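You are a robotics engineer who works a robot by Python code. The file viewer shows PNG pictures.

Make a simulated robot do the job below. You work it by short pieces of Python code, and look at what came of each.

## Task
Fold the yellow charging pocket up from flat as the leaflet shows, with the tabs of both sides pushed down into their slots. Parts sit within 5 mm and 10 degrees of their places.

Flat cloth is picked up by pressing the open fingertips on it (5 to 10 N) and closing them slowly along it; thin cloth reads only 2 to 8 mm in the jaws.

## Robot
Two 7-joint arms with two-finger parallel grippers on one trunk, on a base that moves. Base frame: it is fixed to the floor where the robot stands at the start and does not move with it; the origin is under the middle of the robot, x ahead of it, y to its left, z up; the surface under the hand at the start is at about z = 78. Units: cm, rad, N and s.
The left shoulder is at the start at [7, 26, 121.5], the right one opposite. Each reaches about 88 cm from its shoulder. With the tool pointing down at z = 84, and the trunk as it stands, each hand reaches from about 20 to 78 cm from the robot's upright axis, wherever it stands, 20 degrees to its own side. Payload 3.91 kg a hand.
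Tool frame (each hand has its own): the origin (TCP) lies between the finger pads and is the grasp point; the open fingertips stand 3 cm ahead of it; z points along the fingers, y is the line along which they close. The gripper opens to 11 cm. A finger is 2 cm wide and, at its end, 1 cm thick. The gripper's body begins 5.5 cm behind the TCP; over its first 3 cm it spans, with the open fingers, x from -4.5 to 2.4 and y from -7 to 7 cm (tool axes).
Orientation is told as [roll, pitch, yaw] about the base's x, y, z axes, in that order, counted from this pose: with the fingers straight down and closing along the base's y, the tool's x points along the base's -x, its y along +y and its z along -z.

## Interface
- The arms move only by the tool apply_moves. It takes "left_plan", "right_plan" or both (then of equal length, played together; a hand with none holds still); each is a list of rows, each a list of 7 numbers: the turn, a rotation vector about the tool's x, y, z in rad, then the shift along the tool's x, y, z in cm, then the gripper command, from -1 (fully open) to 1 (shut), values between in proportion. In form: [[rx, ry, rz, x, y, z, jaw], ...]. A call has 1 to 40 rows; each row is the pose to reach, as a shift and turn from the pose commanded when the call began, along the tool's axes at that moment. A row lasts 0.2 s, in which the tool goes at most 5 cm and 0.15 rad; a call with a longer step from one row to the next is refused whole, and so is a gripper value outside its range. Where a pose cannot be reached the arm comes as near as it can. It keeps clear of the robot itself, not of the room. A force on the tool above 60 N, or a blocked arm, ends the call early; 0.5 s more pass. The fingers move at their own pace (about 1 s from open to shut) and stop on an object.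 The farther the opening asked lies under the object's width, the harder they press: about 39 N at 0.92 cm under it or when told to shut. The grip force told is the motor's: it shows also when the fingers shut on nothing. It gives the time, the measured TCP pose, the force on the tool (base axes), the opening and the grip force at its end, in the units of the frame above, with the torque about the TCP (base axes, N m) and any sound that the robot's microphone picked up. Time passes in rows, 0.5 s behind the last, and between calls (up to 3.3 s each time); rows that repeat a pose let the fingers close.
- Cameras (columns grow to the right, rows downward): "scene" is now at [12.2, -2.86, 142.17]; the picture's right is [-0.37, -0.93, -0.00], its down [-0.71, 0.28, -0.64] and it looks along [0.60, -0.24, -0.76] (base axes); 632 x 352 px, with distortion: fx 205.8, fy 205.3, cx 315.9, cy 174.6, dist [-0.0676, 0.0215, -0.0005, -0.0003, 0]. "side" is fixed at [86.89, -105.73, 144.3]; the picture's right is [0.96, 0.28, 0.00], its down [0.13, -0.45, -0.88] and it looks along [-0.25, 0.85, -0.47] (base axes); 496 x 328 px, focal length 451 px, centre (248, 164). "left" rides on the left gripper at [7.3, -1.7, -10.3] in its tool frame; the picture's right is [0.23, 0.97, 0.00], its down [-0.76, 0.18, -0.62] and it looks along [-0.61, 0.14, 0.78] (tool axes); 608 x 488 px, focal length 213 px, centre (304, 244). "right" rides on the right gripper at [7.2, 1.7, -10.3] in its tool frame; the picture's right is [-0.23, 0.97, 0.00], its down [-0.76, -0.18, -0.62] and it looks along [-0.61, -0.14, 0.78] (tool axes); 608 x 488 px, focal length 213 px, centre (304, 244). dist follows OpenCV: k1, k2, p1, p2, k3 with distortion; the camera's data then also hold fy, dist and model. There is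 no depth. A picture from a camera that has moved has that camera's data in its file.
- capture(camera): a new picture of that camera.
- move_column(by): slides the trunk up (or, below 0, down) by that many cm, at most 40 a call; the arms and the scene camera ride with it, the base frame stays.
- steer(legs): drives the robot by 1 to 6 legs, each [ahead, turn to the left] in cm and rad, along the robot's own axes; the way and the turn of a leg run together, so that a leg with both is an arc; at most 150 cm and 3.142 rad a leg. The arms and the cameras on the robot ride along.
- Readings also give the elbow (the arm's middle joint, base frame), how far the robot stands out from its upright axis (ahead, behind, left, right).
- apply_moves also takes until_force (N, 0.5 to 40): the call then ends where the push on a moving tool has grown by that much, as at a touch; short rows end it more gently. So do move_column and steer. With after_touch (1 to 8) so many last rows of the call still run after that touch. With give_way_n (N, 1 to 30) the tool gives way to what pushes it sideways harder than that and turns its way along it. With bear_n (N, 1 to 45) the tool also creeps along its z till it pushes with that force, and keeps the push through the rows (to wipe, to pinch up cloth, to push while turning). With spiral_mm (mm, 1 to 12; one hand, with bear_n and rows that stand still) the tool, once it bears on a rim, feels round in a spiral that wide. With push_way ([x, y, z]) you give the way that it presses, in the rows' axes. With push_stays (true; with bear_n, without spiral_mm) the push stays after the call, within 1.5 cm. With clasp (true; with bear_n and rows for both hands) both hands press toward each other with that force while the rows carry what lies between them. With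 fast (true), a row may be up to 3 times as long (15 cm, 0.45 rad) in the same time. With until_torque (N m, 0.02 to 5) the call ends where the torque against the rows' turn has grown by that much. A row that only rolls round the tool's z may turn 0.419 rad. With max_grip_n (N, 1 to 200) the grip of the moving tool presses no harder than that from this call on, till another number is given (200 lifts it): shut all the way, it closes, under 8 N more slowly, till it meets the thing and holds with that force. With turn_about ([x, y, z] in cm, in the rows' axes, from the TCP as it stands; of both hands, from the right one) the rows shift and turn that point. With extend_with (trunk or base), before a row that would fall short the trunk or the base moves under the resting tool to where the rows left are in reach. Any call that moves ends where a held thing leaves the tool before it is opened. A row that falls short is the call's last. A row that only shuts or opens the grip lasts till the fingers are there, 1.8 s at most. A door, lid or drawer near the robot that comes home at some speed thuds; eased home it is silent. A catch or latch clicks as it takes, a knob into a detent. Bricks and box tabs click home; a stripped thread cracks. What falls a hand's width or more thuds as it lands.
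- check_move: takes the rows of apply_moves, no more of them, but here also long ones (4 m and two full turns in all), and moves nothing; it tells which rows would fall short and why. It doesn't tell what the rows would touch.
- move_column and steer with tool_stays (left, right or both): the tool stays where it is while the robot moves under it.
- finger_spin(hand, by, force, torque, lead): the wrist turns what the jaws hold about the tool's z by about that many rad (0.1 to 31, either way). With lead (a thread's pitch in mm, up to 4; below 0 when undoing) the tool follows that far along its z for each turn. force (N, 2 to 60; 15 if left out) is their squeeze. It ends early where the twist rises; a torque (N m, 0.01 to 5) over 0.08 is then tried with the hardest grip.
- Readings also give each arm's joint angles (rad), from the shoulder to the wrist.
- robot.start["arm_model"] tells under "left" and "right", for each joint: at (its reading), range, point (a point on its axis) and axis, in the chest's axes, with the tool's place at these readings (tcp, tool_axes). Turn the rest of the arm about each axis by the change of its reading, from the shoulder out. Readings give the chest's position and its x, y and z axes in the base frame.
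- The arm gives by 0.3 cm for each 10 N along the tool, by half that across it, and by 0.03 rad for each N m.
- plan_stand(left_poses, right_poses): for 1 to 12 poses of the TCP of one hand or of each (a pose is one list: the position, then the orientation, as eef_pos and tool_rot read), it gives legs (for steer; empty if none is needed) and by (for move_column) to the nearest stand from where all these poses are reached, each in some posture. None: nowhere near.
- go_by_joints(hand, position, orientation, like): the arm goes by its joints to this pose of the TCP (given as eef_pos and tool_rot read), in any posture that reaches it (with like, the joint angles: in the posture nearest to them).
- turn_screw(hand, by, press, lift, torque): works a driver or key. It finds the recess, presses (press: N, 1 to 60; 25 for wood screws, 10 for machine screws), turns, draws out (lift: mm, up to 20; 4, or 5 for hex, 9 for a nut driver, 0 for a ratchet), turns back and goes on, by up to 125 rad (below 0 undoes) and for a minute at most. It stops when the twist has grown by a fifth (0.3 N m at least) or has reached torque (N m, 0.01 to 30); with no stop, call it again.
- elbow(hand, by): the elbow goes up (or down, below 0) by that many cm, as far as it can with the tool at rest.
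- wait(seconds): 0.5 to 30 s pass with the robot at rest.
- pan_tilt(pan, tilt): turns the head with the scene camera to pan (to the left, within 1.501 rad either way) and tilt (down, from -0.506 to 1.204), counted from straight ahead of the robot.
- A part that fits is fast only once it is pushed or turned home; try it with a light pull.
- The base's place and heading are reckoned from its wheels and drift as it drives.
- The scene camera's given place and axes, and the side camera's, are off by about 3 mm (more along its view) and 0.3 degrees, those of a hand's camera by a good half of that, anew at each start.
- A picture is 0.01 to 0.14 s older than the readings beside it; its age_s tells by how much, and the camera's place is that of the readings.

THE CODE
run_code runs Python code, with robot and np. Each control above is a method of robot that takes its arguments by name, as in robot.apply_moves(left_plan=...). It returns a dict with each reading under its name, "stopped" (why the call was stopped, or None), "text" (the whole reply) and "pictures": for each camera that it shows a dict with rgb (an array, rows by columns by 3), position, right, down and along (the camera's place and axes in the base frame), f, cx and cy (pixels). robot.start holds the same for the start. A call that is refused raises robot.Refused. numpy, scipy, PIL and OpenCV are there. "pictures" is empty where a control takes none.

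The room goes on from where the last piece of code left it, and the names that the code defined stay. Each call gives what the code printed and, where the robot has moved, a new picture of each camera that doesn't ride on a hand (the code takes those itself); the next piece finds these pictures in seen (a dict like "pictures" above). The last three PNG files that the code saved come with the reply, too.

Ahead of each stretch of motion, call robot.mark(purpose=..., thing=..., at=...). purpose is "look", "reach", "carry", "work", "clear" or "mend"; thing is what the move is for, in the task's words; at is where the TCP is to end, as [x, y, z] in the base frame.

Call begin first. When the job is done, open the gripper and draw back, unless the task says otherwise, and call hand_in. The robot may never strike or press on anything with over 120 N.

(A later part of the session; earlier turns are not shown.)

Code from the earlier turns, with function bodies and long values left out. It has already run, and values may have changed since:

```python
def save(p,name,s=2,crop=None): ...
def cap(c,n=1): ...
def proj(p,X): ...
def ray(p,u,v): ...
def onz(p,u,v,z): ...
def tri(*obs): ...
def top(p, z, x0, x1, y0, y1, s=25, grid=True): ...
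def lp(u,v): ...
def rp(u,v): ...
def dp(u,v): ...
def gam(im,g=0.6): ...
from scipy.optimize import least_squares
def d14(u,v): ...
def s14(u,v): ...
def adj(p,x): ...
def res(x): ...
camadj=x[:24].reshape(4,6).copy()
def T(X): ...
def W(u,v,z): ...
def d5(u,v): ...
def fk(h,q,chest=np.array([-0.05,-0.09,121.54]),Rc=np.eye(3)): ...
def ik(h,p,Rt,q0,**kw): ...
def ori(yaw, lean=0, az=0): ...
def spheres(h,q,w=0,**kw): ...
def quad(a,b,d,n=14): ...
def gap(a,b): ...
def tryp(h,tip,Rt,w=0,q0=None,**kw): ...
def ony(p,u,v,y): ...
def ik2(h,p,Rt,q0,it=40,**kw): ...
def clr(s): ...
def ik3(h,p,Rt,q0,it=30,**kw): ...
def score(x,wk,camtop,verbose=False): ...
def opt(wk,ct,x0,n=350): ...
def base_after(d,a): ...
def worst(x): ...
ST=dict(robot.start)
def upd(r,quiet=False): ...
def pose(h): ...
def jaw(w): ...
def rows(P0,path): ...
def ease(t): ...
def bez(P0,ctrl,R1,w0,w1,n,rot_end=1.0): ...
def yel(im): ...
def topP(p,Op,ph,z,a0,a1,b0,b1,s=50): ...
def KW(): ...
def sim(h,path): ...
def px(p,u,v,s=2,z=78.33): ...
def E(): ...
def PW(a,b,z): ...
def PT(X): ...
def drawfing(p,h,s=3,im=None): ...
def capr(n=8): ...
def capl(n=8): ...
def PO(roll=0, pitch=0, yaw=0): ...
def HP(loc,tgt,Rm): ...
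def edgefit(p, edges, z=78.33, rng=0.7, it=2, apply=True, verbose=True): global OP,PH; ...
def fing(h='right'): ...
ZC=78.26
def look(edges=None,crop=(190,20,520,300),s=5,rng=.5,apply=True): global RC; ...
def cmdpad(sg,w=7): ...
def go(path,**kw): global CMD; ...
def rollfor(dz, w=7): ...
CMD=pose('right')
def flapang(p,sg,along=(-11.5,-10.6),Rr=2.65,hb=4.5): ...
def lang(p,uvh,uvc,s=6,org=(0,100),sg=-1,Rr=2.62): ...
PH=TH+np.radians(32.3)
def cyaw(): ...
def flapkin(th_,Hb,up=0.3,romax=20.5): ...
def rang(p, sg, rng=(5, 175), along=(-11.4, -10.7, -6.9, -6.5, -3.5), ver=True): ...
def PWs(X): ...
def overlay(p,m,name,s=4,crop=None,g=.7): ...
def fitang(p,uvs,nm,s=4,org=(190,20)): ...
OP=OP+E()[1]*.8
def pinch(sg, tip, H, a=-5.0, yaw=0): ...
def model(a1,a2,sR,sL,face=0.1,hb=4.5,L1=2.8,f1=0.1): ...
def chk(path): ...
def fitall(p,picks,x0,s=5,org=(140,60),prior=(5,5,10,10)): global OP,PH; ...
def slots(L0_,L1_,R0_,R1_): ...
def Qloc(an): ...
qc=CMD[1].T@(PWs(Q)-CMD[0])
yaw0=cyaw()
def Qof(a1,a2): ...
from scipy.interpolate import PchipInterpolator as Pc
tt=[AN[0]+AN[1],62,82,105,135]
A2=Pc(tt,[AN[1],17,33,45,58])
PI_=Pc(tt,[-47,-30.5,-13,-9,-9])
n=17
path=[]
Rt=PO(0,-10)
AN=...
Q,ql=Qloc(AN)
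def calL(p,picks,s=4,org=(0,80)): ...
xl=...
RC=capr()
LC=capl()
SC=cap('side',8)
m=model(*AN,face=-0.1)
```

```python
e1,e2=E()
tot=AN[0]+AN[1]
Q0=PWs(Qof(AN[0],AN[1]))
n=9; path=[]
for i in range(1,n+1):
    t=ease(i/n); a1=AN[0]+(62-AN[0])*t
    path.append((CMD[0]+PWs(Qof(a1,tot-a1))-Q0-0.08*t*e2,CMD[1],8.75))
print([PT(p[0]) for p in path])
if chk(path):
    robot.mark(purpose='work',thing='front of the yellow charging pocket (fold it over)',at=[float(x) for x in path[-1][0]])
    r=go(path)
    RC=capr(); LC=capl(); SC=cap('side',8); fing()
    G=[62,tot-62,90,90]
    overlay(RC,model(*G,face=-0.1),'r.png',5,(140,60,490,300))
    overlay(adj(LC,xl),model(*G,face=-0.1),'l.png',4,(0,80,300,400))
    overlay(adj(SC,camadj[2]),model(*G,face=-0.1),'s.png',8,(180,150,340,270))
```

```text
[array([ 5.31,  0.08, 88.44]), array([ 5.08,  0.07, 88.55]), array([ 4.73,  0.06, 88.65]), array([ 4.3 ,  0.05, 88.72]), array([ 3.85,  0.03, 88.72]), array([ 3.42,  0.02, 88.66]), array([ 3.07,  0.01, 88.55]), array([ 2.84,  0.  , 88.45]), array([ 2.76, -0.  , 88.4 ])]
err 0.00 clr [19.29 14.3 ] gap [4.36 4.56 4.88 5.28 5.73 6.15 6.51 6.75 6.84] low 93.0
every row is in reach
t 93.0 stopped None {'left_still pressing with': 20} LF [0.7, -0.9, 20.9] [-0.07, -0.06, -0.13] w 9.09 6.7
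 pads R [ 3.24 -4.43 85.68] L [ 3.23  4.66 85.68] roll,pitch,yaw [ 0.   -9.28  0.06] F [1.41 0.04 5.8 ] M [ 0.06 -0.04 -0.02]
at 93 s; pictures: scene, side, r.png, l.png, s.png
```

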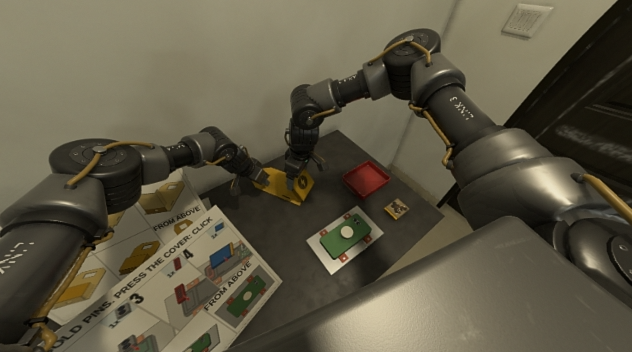

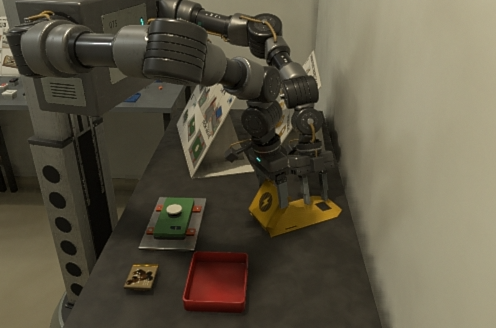

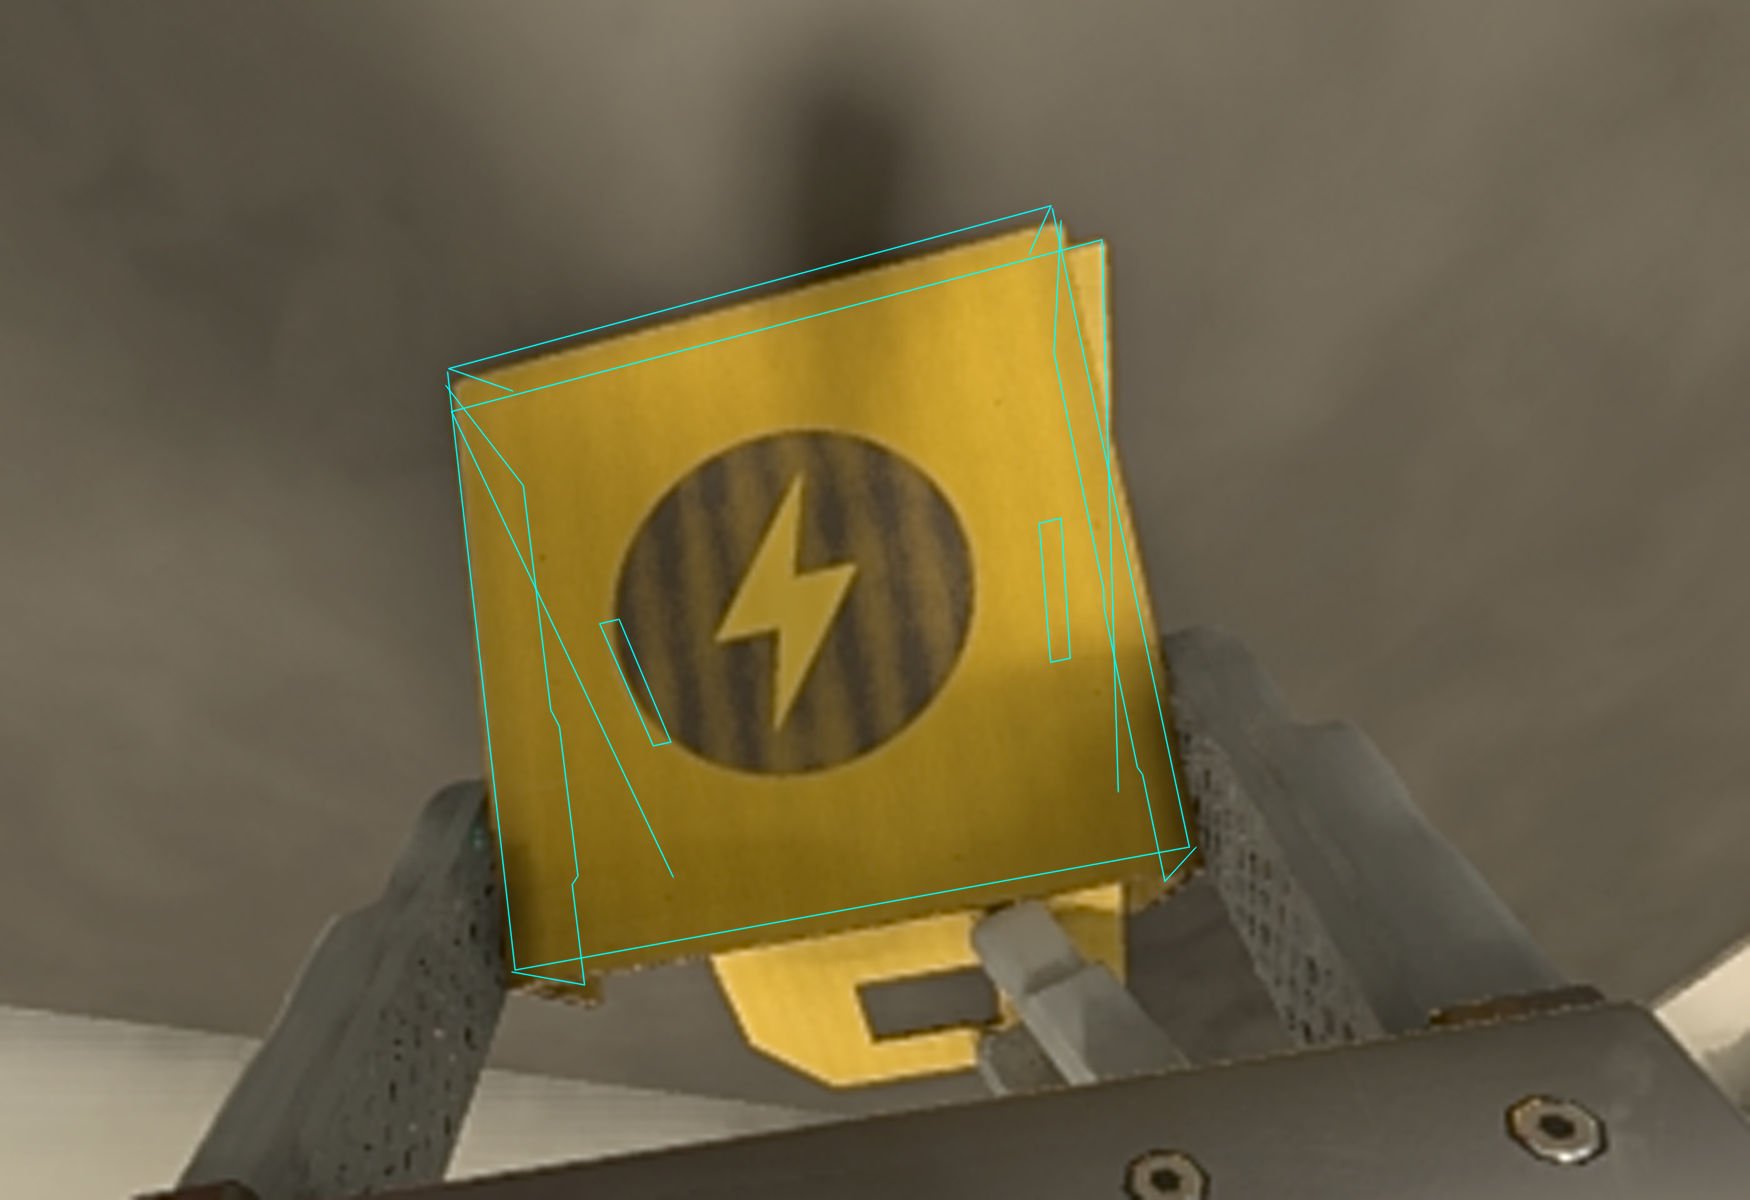

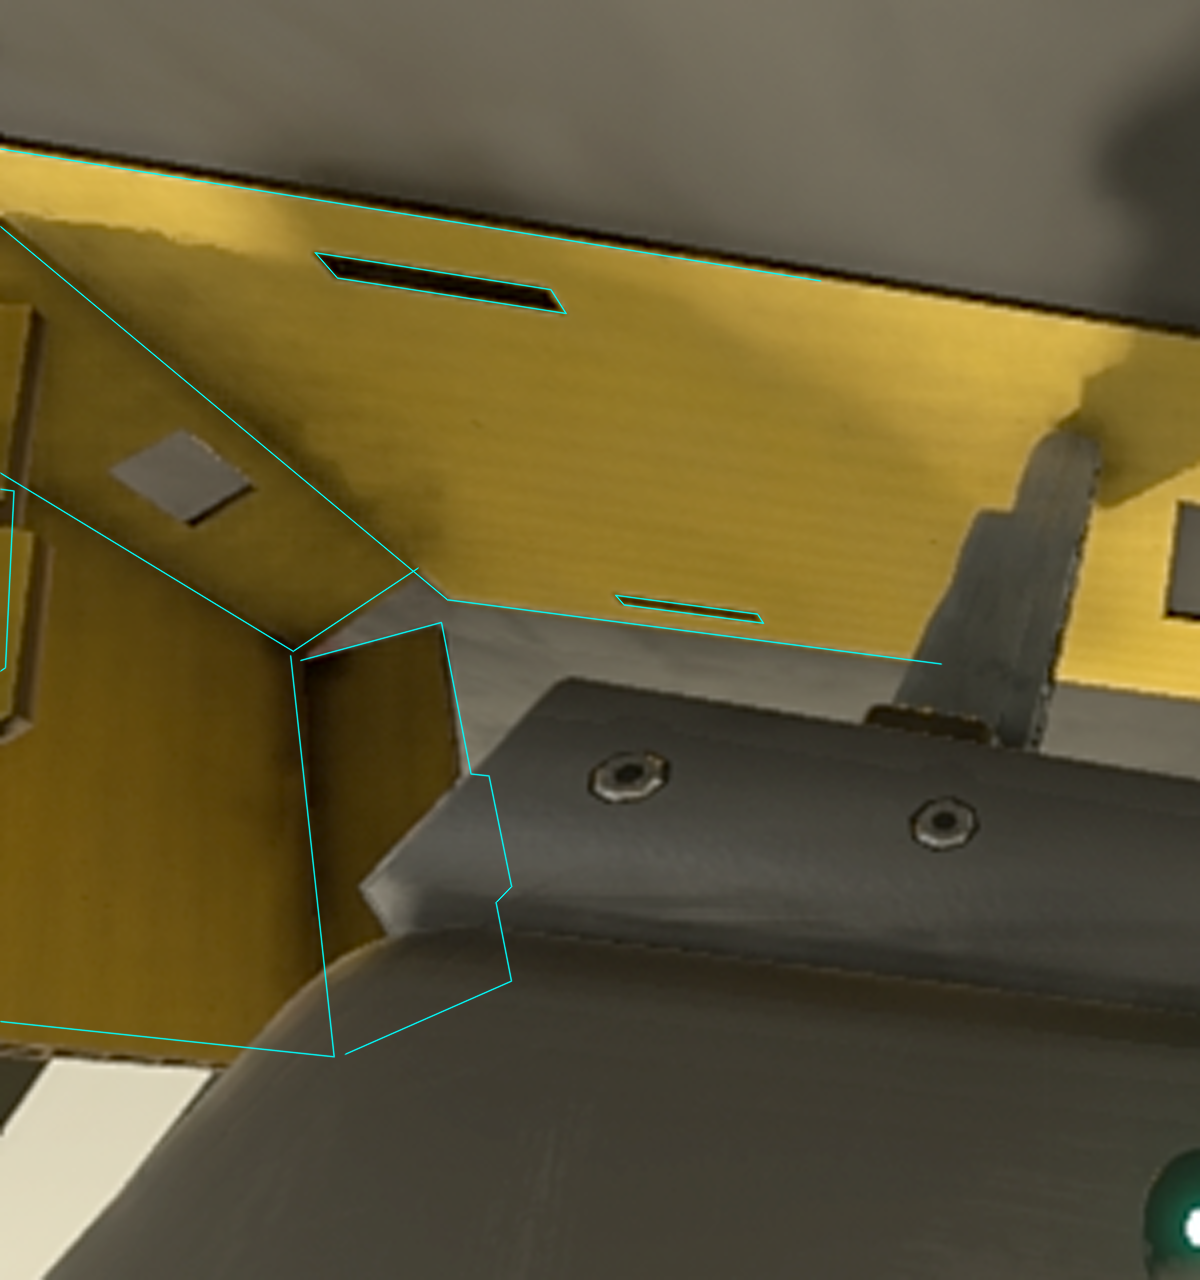

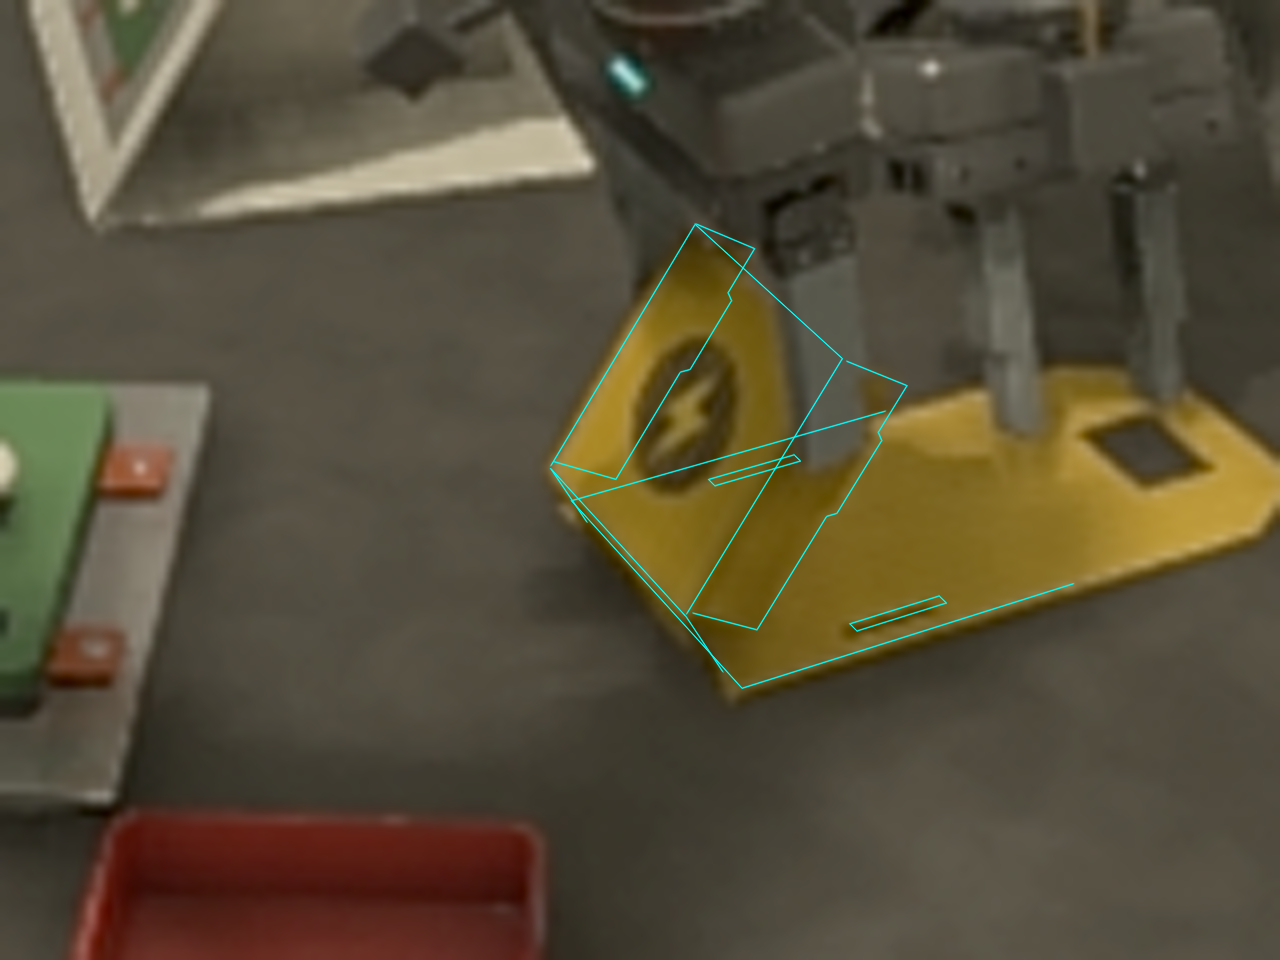

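```python
def fit2(views,x0,prior=(8,8,10,10),free=(.1,.1,.2),apply=False):
    global OP,PH
    O_,P_=OP.copy(),PH; e1,e2=E()
    def f(x):
        global OP,PH
        OP=O_+x[4]*e1+x[5]*e2; PH=P_+np.radians(x[6]); r=[]
        for p,s,org,picks in views:
            for (nm,i,face),uv in picks:
                X=np.array(i,float) if nm=='pt' else model(*x[:4],face=face)[nm][i]
                r.append((proj(p,PWs(X))-((np.array(uv)+.5)/s-.5+org))/.7)
        return np.concatenate(r+[(x[:4]-x0)/prior,x[4:]/free])
    so=least_squares(f,np.r_[x0,0,0,0].astype(float)); r=f(so.x); print('a1,a2,sR,sL,da,db,dyaw',so.x,'res px',(r[:-7]*.7).round(1))
    if not apply: OP,PH=O_,P_
    return so.x[:4]
vR=(RC,5,(140,60),[(('front',0,-.1),(1060,222)),(('front',3,-.1),(456,382)),(('front',1,-.1),(1192,868)),(('front',2,-.1),(518,986)),(('back',1,0),(1106,242))])
vL=(adj(LC,xl),4,(0,80),[(('L',1,-.1),(28,303)),(('L',3,-.1),(33,530)),(('L',4,-.1),(14,717)),(('L',3,.1),(54,547)),(('L',1,.1),(45,318)),(('R',1,.1),(440,622)),(('pt',(4.62,4.71,ZC),0),(316,254)),(('pt',(7.87,4.29,ZC),0),(565,313))])
print(fit2([vR],G)); print(fit2([vL],G)); AN=fit2([vR,vL],G); Qloc(AN)
print(PT(adj(LC,xl)['position']))
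```

```text
a1,a2,sR,sL,da,db,dyaw [66.28 57.83 90.   90.    0.01  0.04 -0.19] res px [-0.5  0.8 -0.3  0.6  0.2 -1.   0.7 -0.7 -0.4 -0.4]
[66.28 57.83 90.   90.  ]
a1,a2,sR,sL,da,db,dyaw [66.8  54.67 93.09 97.14 -0.   -0.02  0.05] res px [ 0.7  0.1  0.6  0.9  0.1 -0.3 -1.  -0.7 -0.3 -0.5 -0.3  0.5 -0.2 -0.2  0.2  0.2]
[66.8  54.67 93.09 97.14]
a1,a2,sR,sL,da,db,dyaw [67.22 54.32 92.36 97.56  0.01  0.03 -0.1 ] res px [-0.6  1.4 -0.2  1.4  1.3 -1.8 -1.8 -0.7 -0.5 -0.4  0.6 -0.2  0.8  0.8  0.6 -0.4 -0.8 -0.9 -0.4 -0.9 -0.3  0.5 -0.4 -0.8  0.2 -0.2]
Q [ 3.78  0.   88.5 ] in tool [-0.99 -0.11  0.31]
[17.36 14.19 88.4 ]
at 93 s; pictures: none, as the robot has not moved
```

```python
sl=spheres('left',np.array(ST['left_joint angles']),ST['left_width'],**KW())
for pt in(-12,-9,-6,-3,0):
    for q in((-1,0,.5),(-1.3,0,1.2)):
        Rm=PO(0,pt,0); p=HP(q,Qof(92,88),Rm)
        b=sim('right',[((p+CMD[0])/2,Rm,9.1),(p,Rm,9.1)]); print(pt,q,gap(b[-1][2],sl),clr(b[-1][2]))
```

```text
-12 (-1, 0, 0.5) 1.6001021919011111 (np.float64(18.98628512548989), np.float64(11.881800636201515))
-12 (-1.3, 0, 1.2) 2.0758068994117127 (np.float64(19.031128824279964), np.float64(12.262583434253736))
-9 (-1, 0, 0.5) 1.2257081331694861 (np.float64(18.9737991415144), np.float64(11.74893723255591))
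-9 (-1.3, 0, 1.2) 1.6848993537111343 (np.float64(19.01484790351934), np.float64(12.100356565248736))
-6 (-1, 0, 0.5) 0.8487293224386754 (np.float64(18.9674953651691), np.float64(11.403354189389553))
-6 (-1.3, 0, 1.2) 1.2909163393738785 (np.float64(19.0071367836621), np.float64(11.724808135533742))
-3 (-1, 0, 0.5) 0.46503098852922964 (np.float64(18.971562222607695), np.float64(11.027089922205281))
-3 (-1.3, 0, 1.2) 0.8944507918888691 (np.float64(19.00795226200211), np.float64(11.32520128369936))
0 (-1, 0, 0.5) 0.08398287262796433 (np.float64(18.978651571354327), np.float64(10.273674002739071))
0 (-1.3, 0, 1.2) 0.4912390088570122 (np.float64(19.02167100659846), np.float64(10.534192453348517))
at 93 s; pictures: none, as the robot has not moved
```

```python
AN=np.array([66.5,56.5,90,90])
qc=CMD[1].T@(PWs(Qof(*AN[:2]))-CMD[0]); print(qc)
n=14; path=[]
for i in range(1,n+1):
    t=ease(i/n); a1=AN[0]+(88-AN[0])*t**1.3; tt=123+(163-123)*t
    path.append((HP(qc+t*np.array([-.15,0.05,.35]),Qof(a1,tt-a1),CMD[1]),CMD[1],8.75))
print(np.array([PT(p[0]) for p in path]))
def views(G):
    global RC,LC,SC
    RC=capr(); LC=capl(); SC=cap('side',8); fing()
    overlay(RC,model(*G,face=-0.1),'r.png',5,(140,60,490,300))
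    m=model(*G,face=-0.1); m['R']=model(*G,face=.1)['R']
    overlay(adj(LC,xl),m,'l.png',4,(0,80,300,400))
    overlay(adj(SC,camadj[2]),model(*G,face=-0.1),'s.png',8,(180,150,340,270))
if chk(path):
    robot.mark(purpose='work',thing='front of the yellow charging pocket (fold it over)',at=[float(x) for x in path[-1][0]])
    r=go(path); G=[88,75,90,90]; views(G)
```

```text
[-1.16 -0.01  0.23]
[[ 2.84 -0.   88.36]
 [ 3.06 -0.   88.23]
 [ 3.41 -0.01 88.03]
 [ 3.84 -0.01 87.76]
 [ 4.34 -0.02 87.42]
 [ 4.86 -0.02 87.01]
 [ 5.37 -0.03 86.55]
 [ 5.86 -0.03 86.06]
 [ 6.29 -0.04 85.56]
 [ 6.65 -0.04 85.08]
 [ 6.94 -0.05 84.65]
 [ 7.15 -0.05 84.3 ]
 [ 7.28 -0.05 84.07]
 [ 7.32 -0.05 83.99]]
err 0.01 clr [19.17 12.48] gap [6.77 6.57 6.28 5.93 5.49 5.02 4.6  4.25 3.89 3.59 3.37 3.03 2.82 2.75] low 88.6
every row is in reach
t 96.0 stopped None {'left_still pressing with': 20} LF [2.1, -0.9, 21.0] [-0.04, -0.03, -0.11] w 9.11 5.6
 pads R [ 7.77 -4.37 81.2 ] L [ 7.73  4.74 81.23] roll,pitch,yaw [-0.23 -9.    0.18] F [1.1  1.03 2.6 ] M [0.13 0.05 0.01]
at 96 s; pictures: scene, side, r.png, l.png, s.png
```

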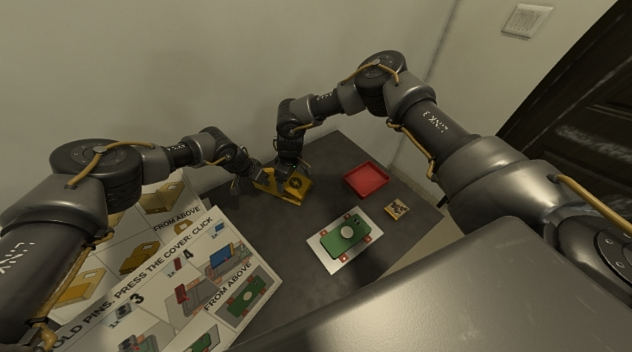

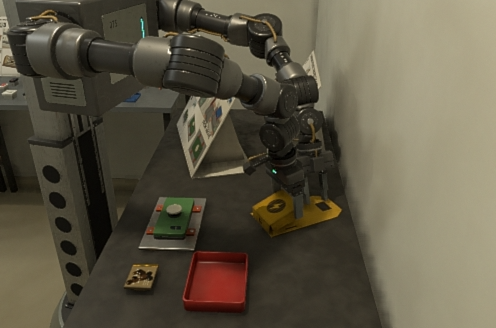

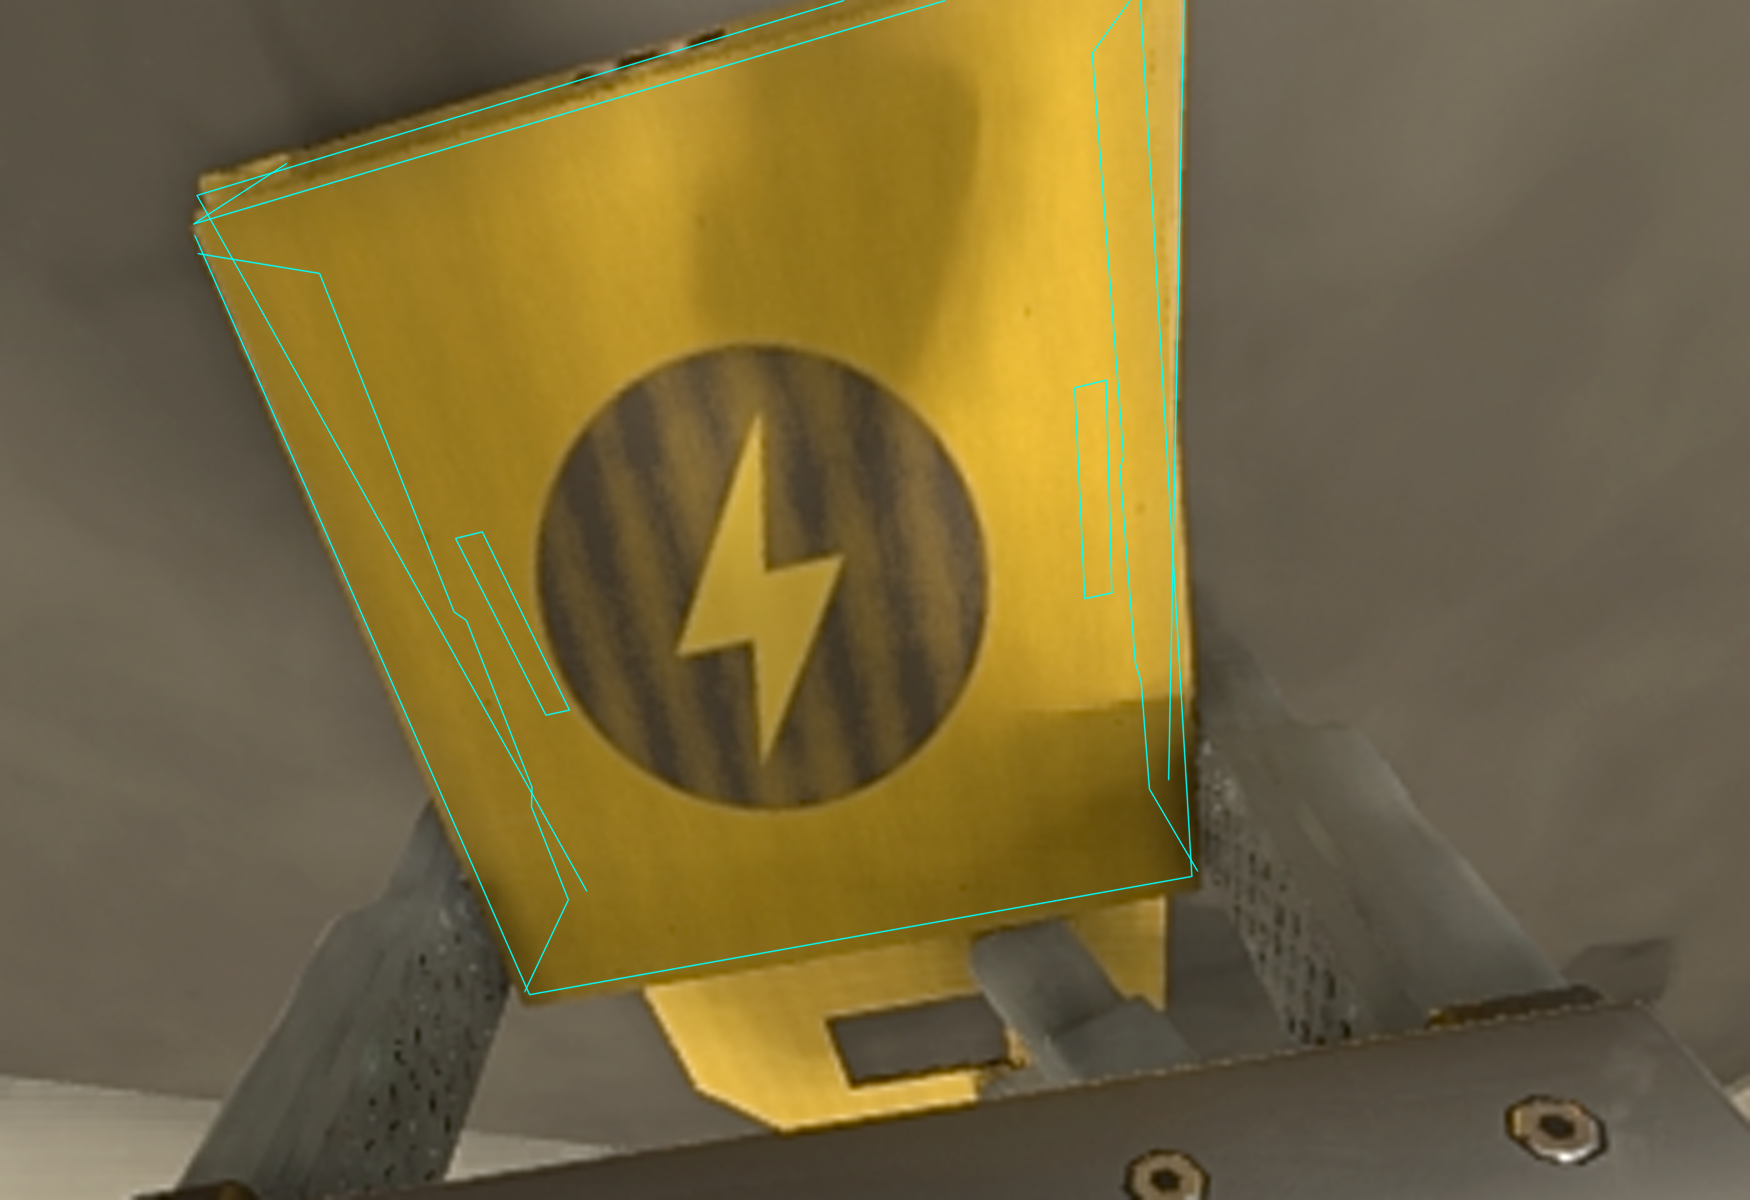

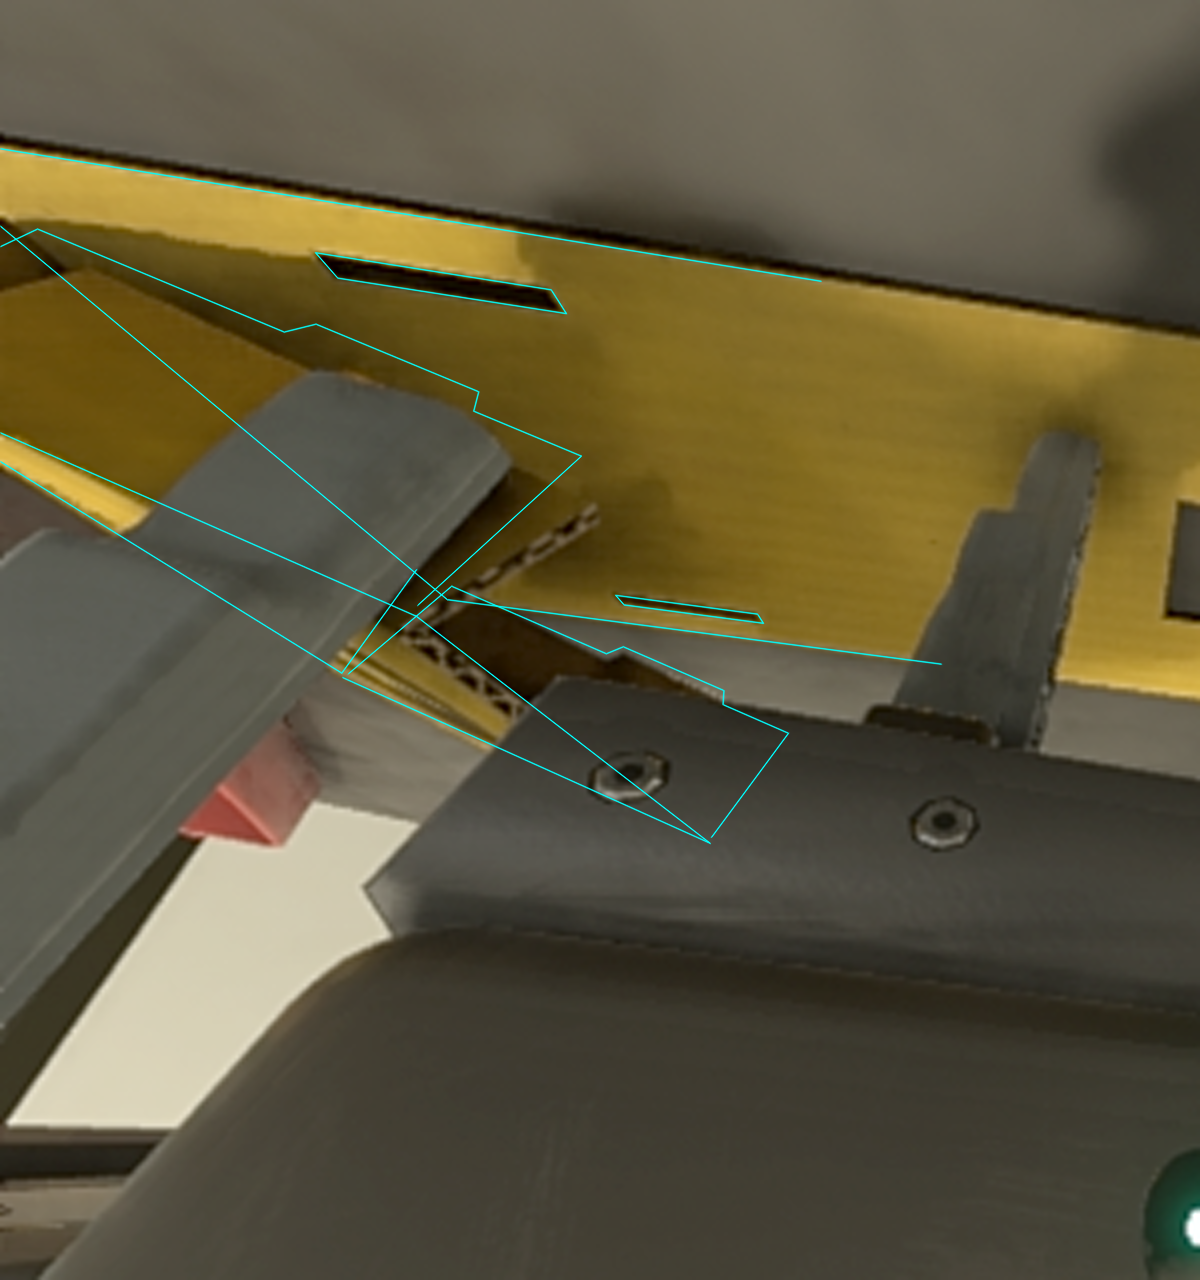

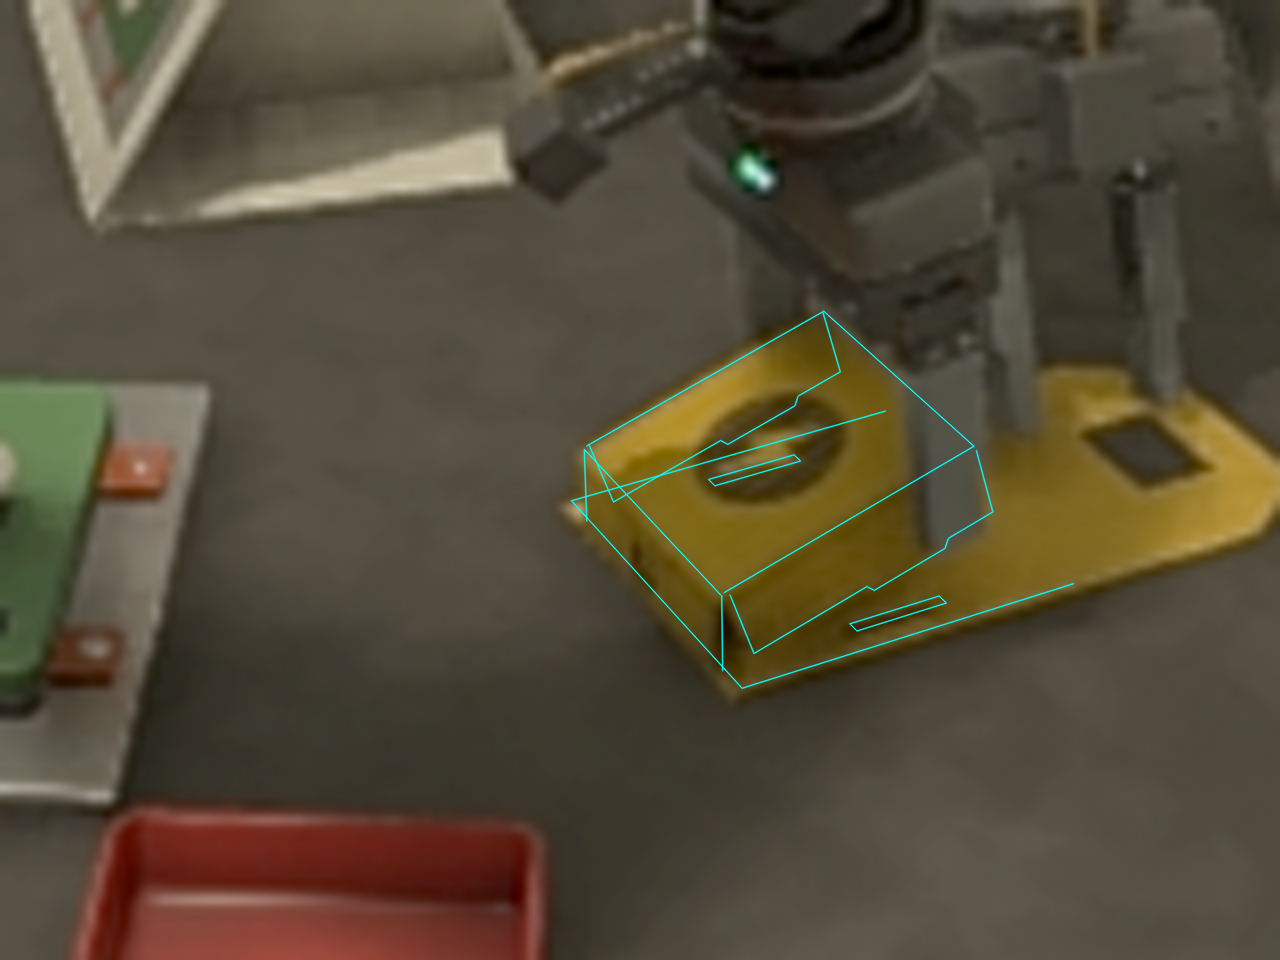

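```python
LC=capl(16)
save(gam(LC['rgb'],.6),'a.png',10,(70,170,200,280))
vR=(RC,5,(140,60),[(('front',3,-.1),(197,222)),(('front',1,-.1),(1192,888)),(('front',2,-.1),(531,1003))])
vL=(adj(LC,xl),4,(0,80),[(('L',1,-.1),(88,268)),(('L',6,-.1),(592,504)),(('L',6,.1),(600,521)),(('L',7,0),(406,636)),(('R',3,.1),(627,657)),(('R',2,.1),(608,664)),(('pt',(4.62,4.71,ZC),0),(316,254)),(('pt',(7.87,4.29,ZC),0),(565,313))])
print(fit2([vR],G)); print(fit2([vL],G,prior=(8,8,20,20))); AN=fit2([vR,vL],G,prior=(8,8,20,20)); Qloc(AN)
p,Rm=pose('right'); w=ST['right_width']
m=model(*AN,face=-.1); m['R']=model(*AN,face=.1)['R']
for k,y in enumerate((w/2,w/2+1)): m['pad%d'%k]=PT(np.array([p+Rm@np.array(l) for l in[(1,y,-1),(1,y,3),(-1,y,3),(-1,y,-1)]]))
overlay(adj(LC,xl),m,'l.png',4,(0,80,300,400))
save(gam(cap('side',24)['rgb'],.6),'s.png',14,(240,180,330,245))
```

```text
a1,a2,sR,sL,da,db,dyaw [87.38 74.18 90.   90.    0.    0.06 -0.22] res px [-0.2  1.1  1.2 -1.  -1.3 -0.4]
[87.38 74.18 90.   90.  ]
a1,a2,sR,sL,da,db,dyaw [ 90.32  70.29  89.55 101.45  -0.01  -0.02   0.  ] res px [-0.2  0.   0.3  0.8 -0.4 -0.7 -0.  -0.  -0.  -0.1  0.4 -0.3 -0.2 -0.2  0.2  0.3]
[ 90.32  70.29  89.55 101.45]
a1,a2,sR,sL,da,db,dyaw [ 88.58  72.54  85.35 103.65  -0.02   0.03  -0.33] res px [-0.3  1.8  0.8  0.1 -2.   0.5 -1.2  0.7  0.4  0.9 -0.5 -0.5 -0.1 -1.5 -0.4  0.3  0.   0.  -0.2 -0.5  0.4  0.2]
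Q [ 8.64  0.   83.9 ] in tool [-1.3  -0.18  0.49]
at 96 s; pictures: a.png, l.png, s.png
```

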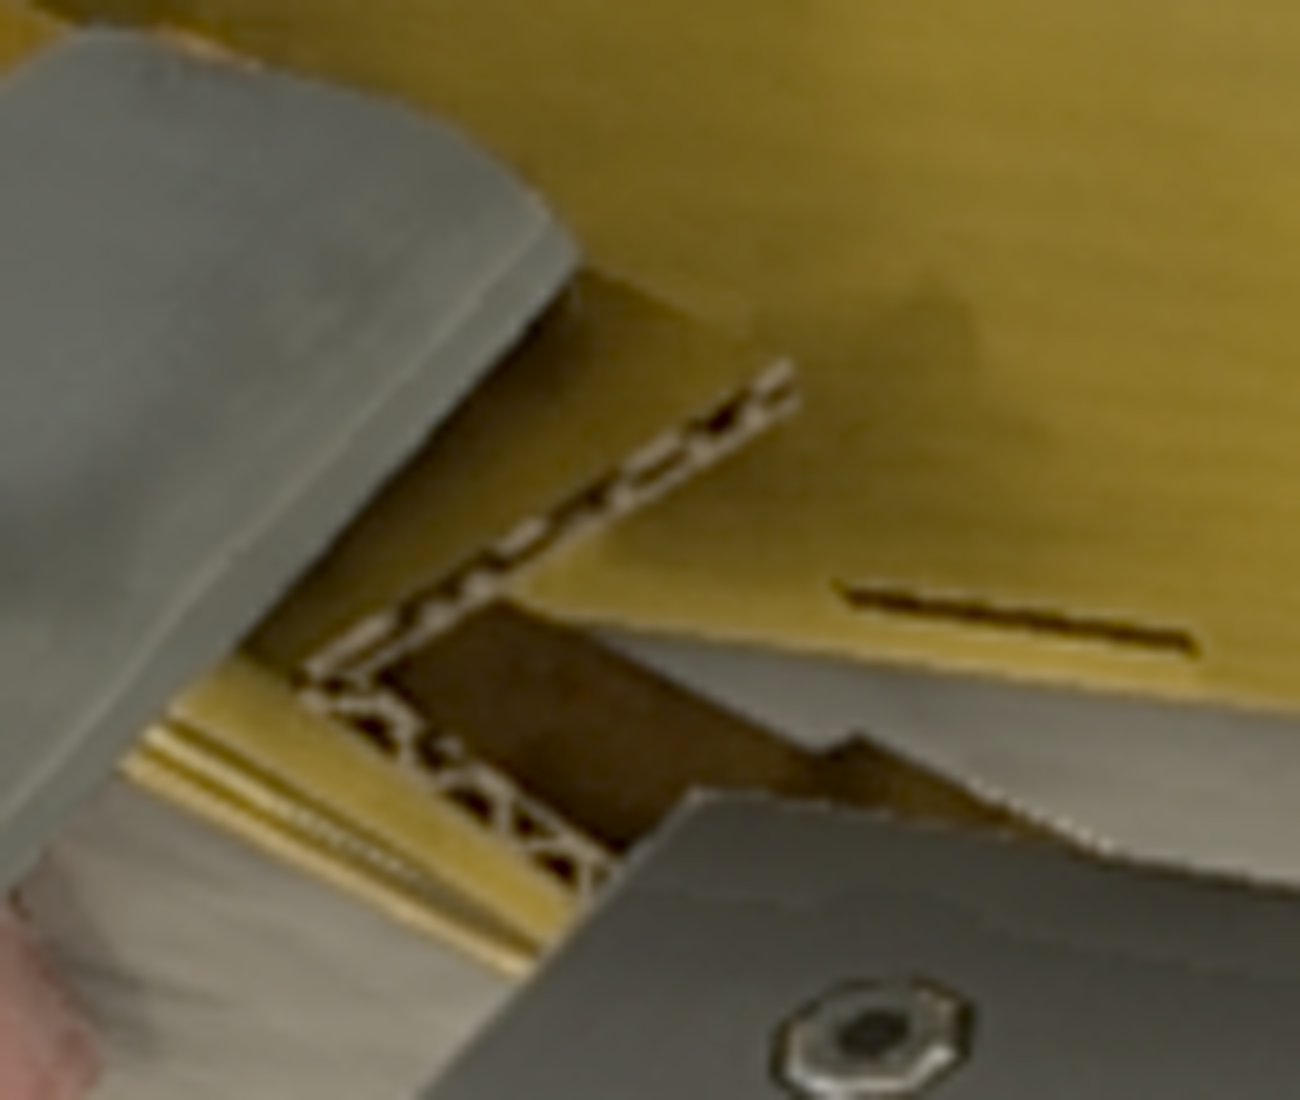

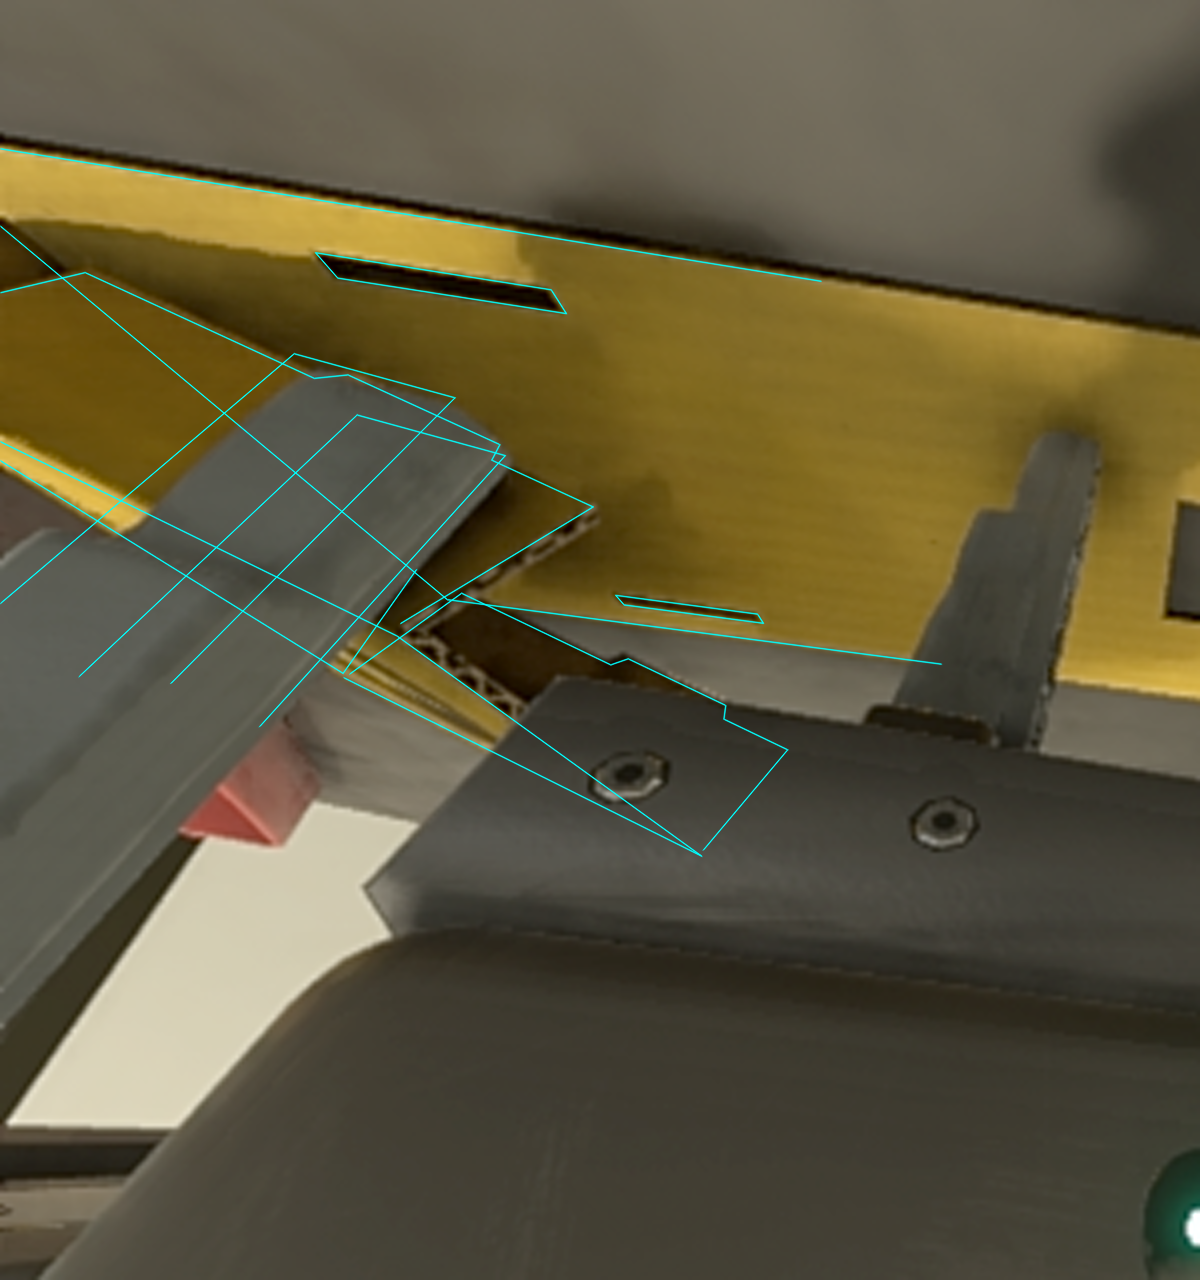

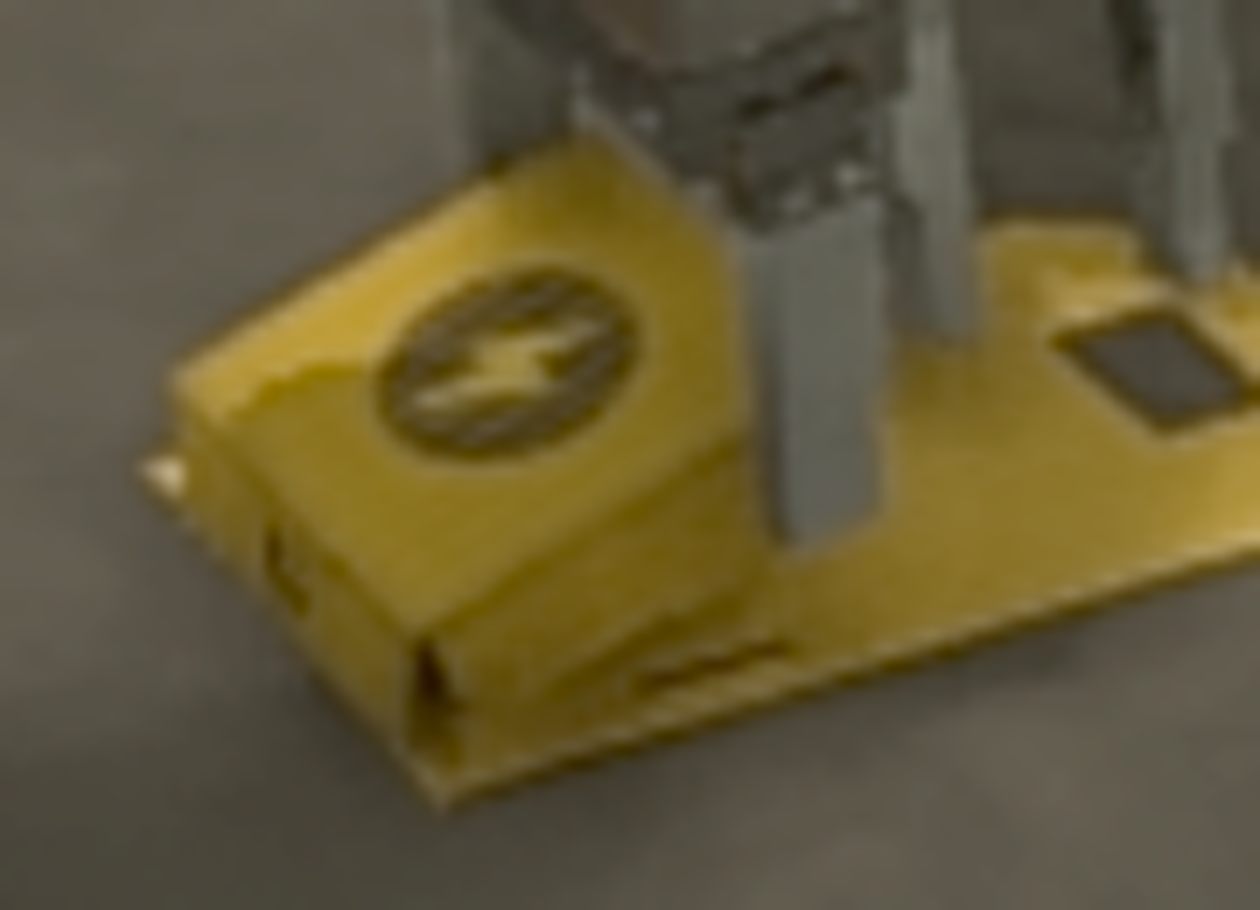

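```python
AN=np.array([89.3,71.7,90,102])
qc=CMD[1].T@(PWs(Qof(*AN[:2]))-CMD[0]); print(qc)
n=8; path=[]
for i in range(1,n+1):
    t=ease(i/n); a1=AN[0]+(90.5-AN[0])*t; tt=161+(171-161)*t
    path.append((HP(qc+t*np.array([0,-0.08,.15]),Qof(a1,tt-a1),CMD[1]),CMD[1],8.75))
print(np.array([PT(p[0]) for p in path]))
def views(G):
    global RC,LC,SC
    RC=capr(); LC=capl(12); SC=cap('side',16); fing()
    overlay(RC,model(*G,face=-0.1),'r.png',5,(130,0,480,300))
    m=model(*G,face=-0.1); m['R']=model(*G,face=.1)['R']; del m['bottom'],m['back'],m['front']
    overlay(adj(LC,xl),m,'l.png',7,(0,110,220,280),g=.6)
    save(gam(SC['rgb'],.6),'s.png',14,(240,180,330,245))
if chk(path):
    robot.mark(purpose='work',thing='front of the yellow charging pocket (tabs to their slots)',at=[float(x) for x in path[-1][0]])
    r=go(path,max_grip_n=2); G=[90.5,80.5,90,90]; views(G)
```

```text
[-1.32  0.04  0.27]
[[ 7.35 -0.05 83.93]
 [ 7.4  -0.04 83.77]
 [ 7.48 -0.03 83.55]
 [ 7.56 -0.01 83.3 ]
 [ 7.64  0.   83.04]
 [ 7.69  0.02 82.82]
 [ 7.73  0.02 82.66]
 [ 7.74  0.03 82.59]]
err 0.00 clr [19.02 12.16] gap [2.68 2.56 2.41 2.25 2.11 1.99 1.91 1.89] low 87.2
every row is in reach
t 97.8 stopped None {'left_still pressing with': 20} LF [-0.1, -0.7, 20.5] [-0.03, -0.08, -0.16] w 9.12 3.8
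 pads R [ 8.14 -4.54 79.79] L [ 8.11  4.58 79.78] roll,pitch,yaw [ 0.06 -8.59  0.18] F [ 1.35 -0.31  3.9 ] M [ 0.05  0.05 -0.02]
at 98 s; pictures: scene, side, r.png, l.png, s.png
```

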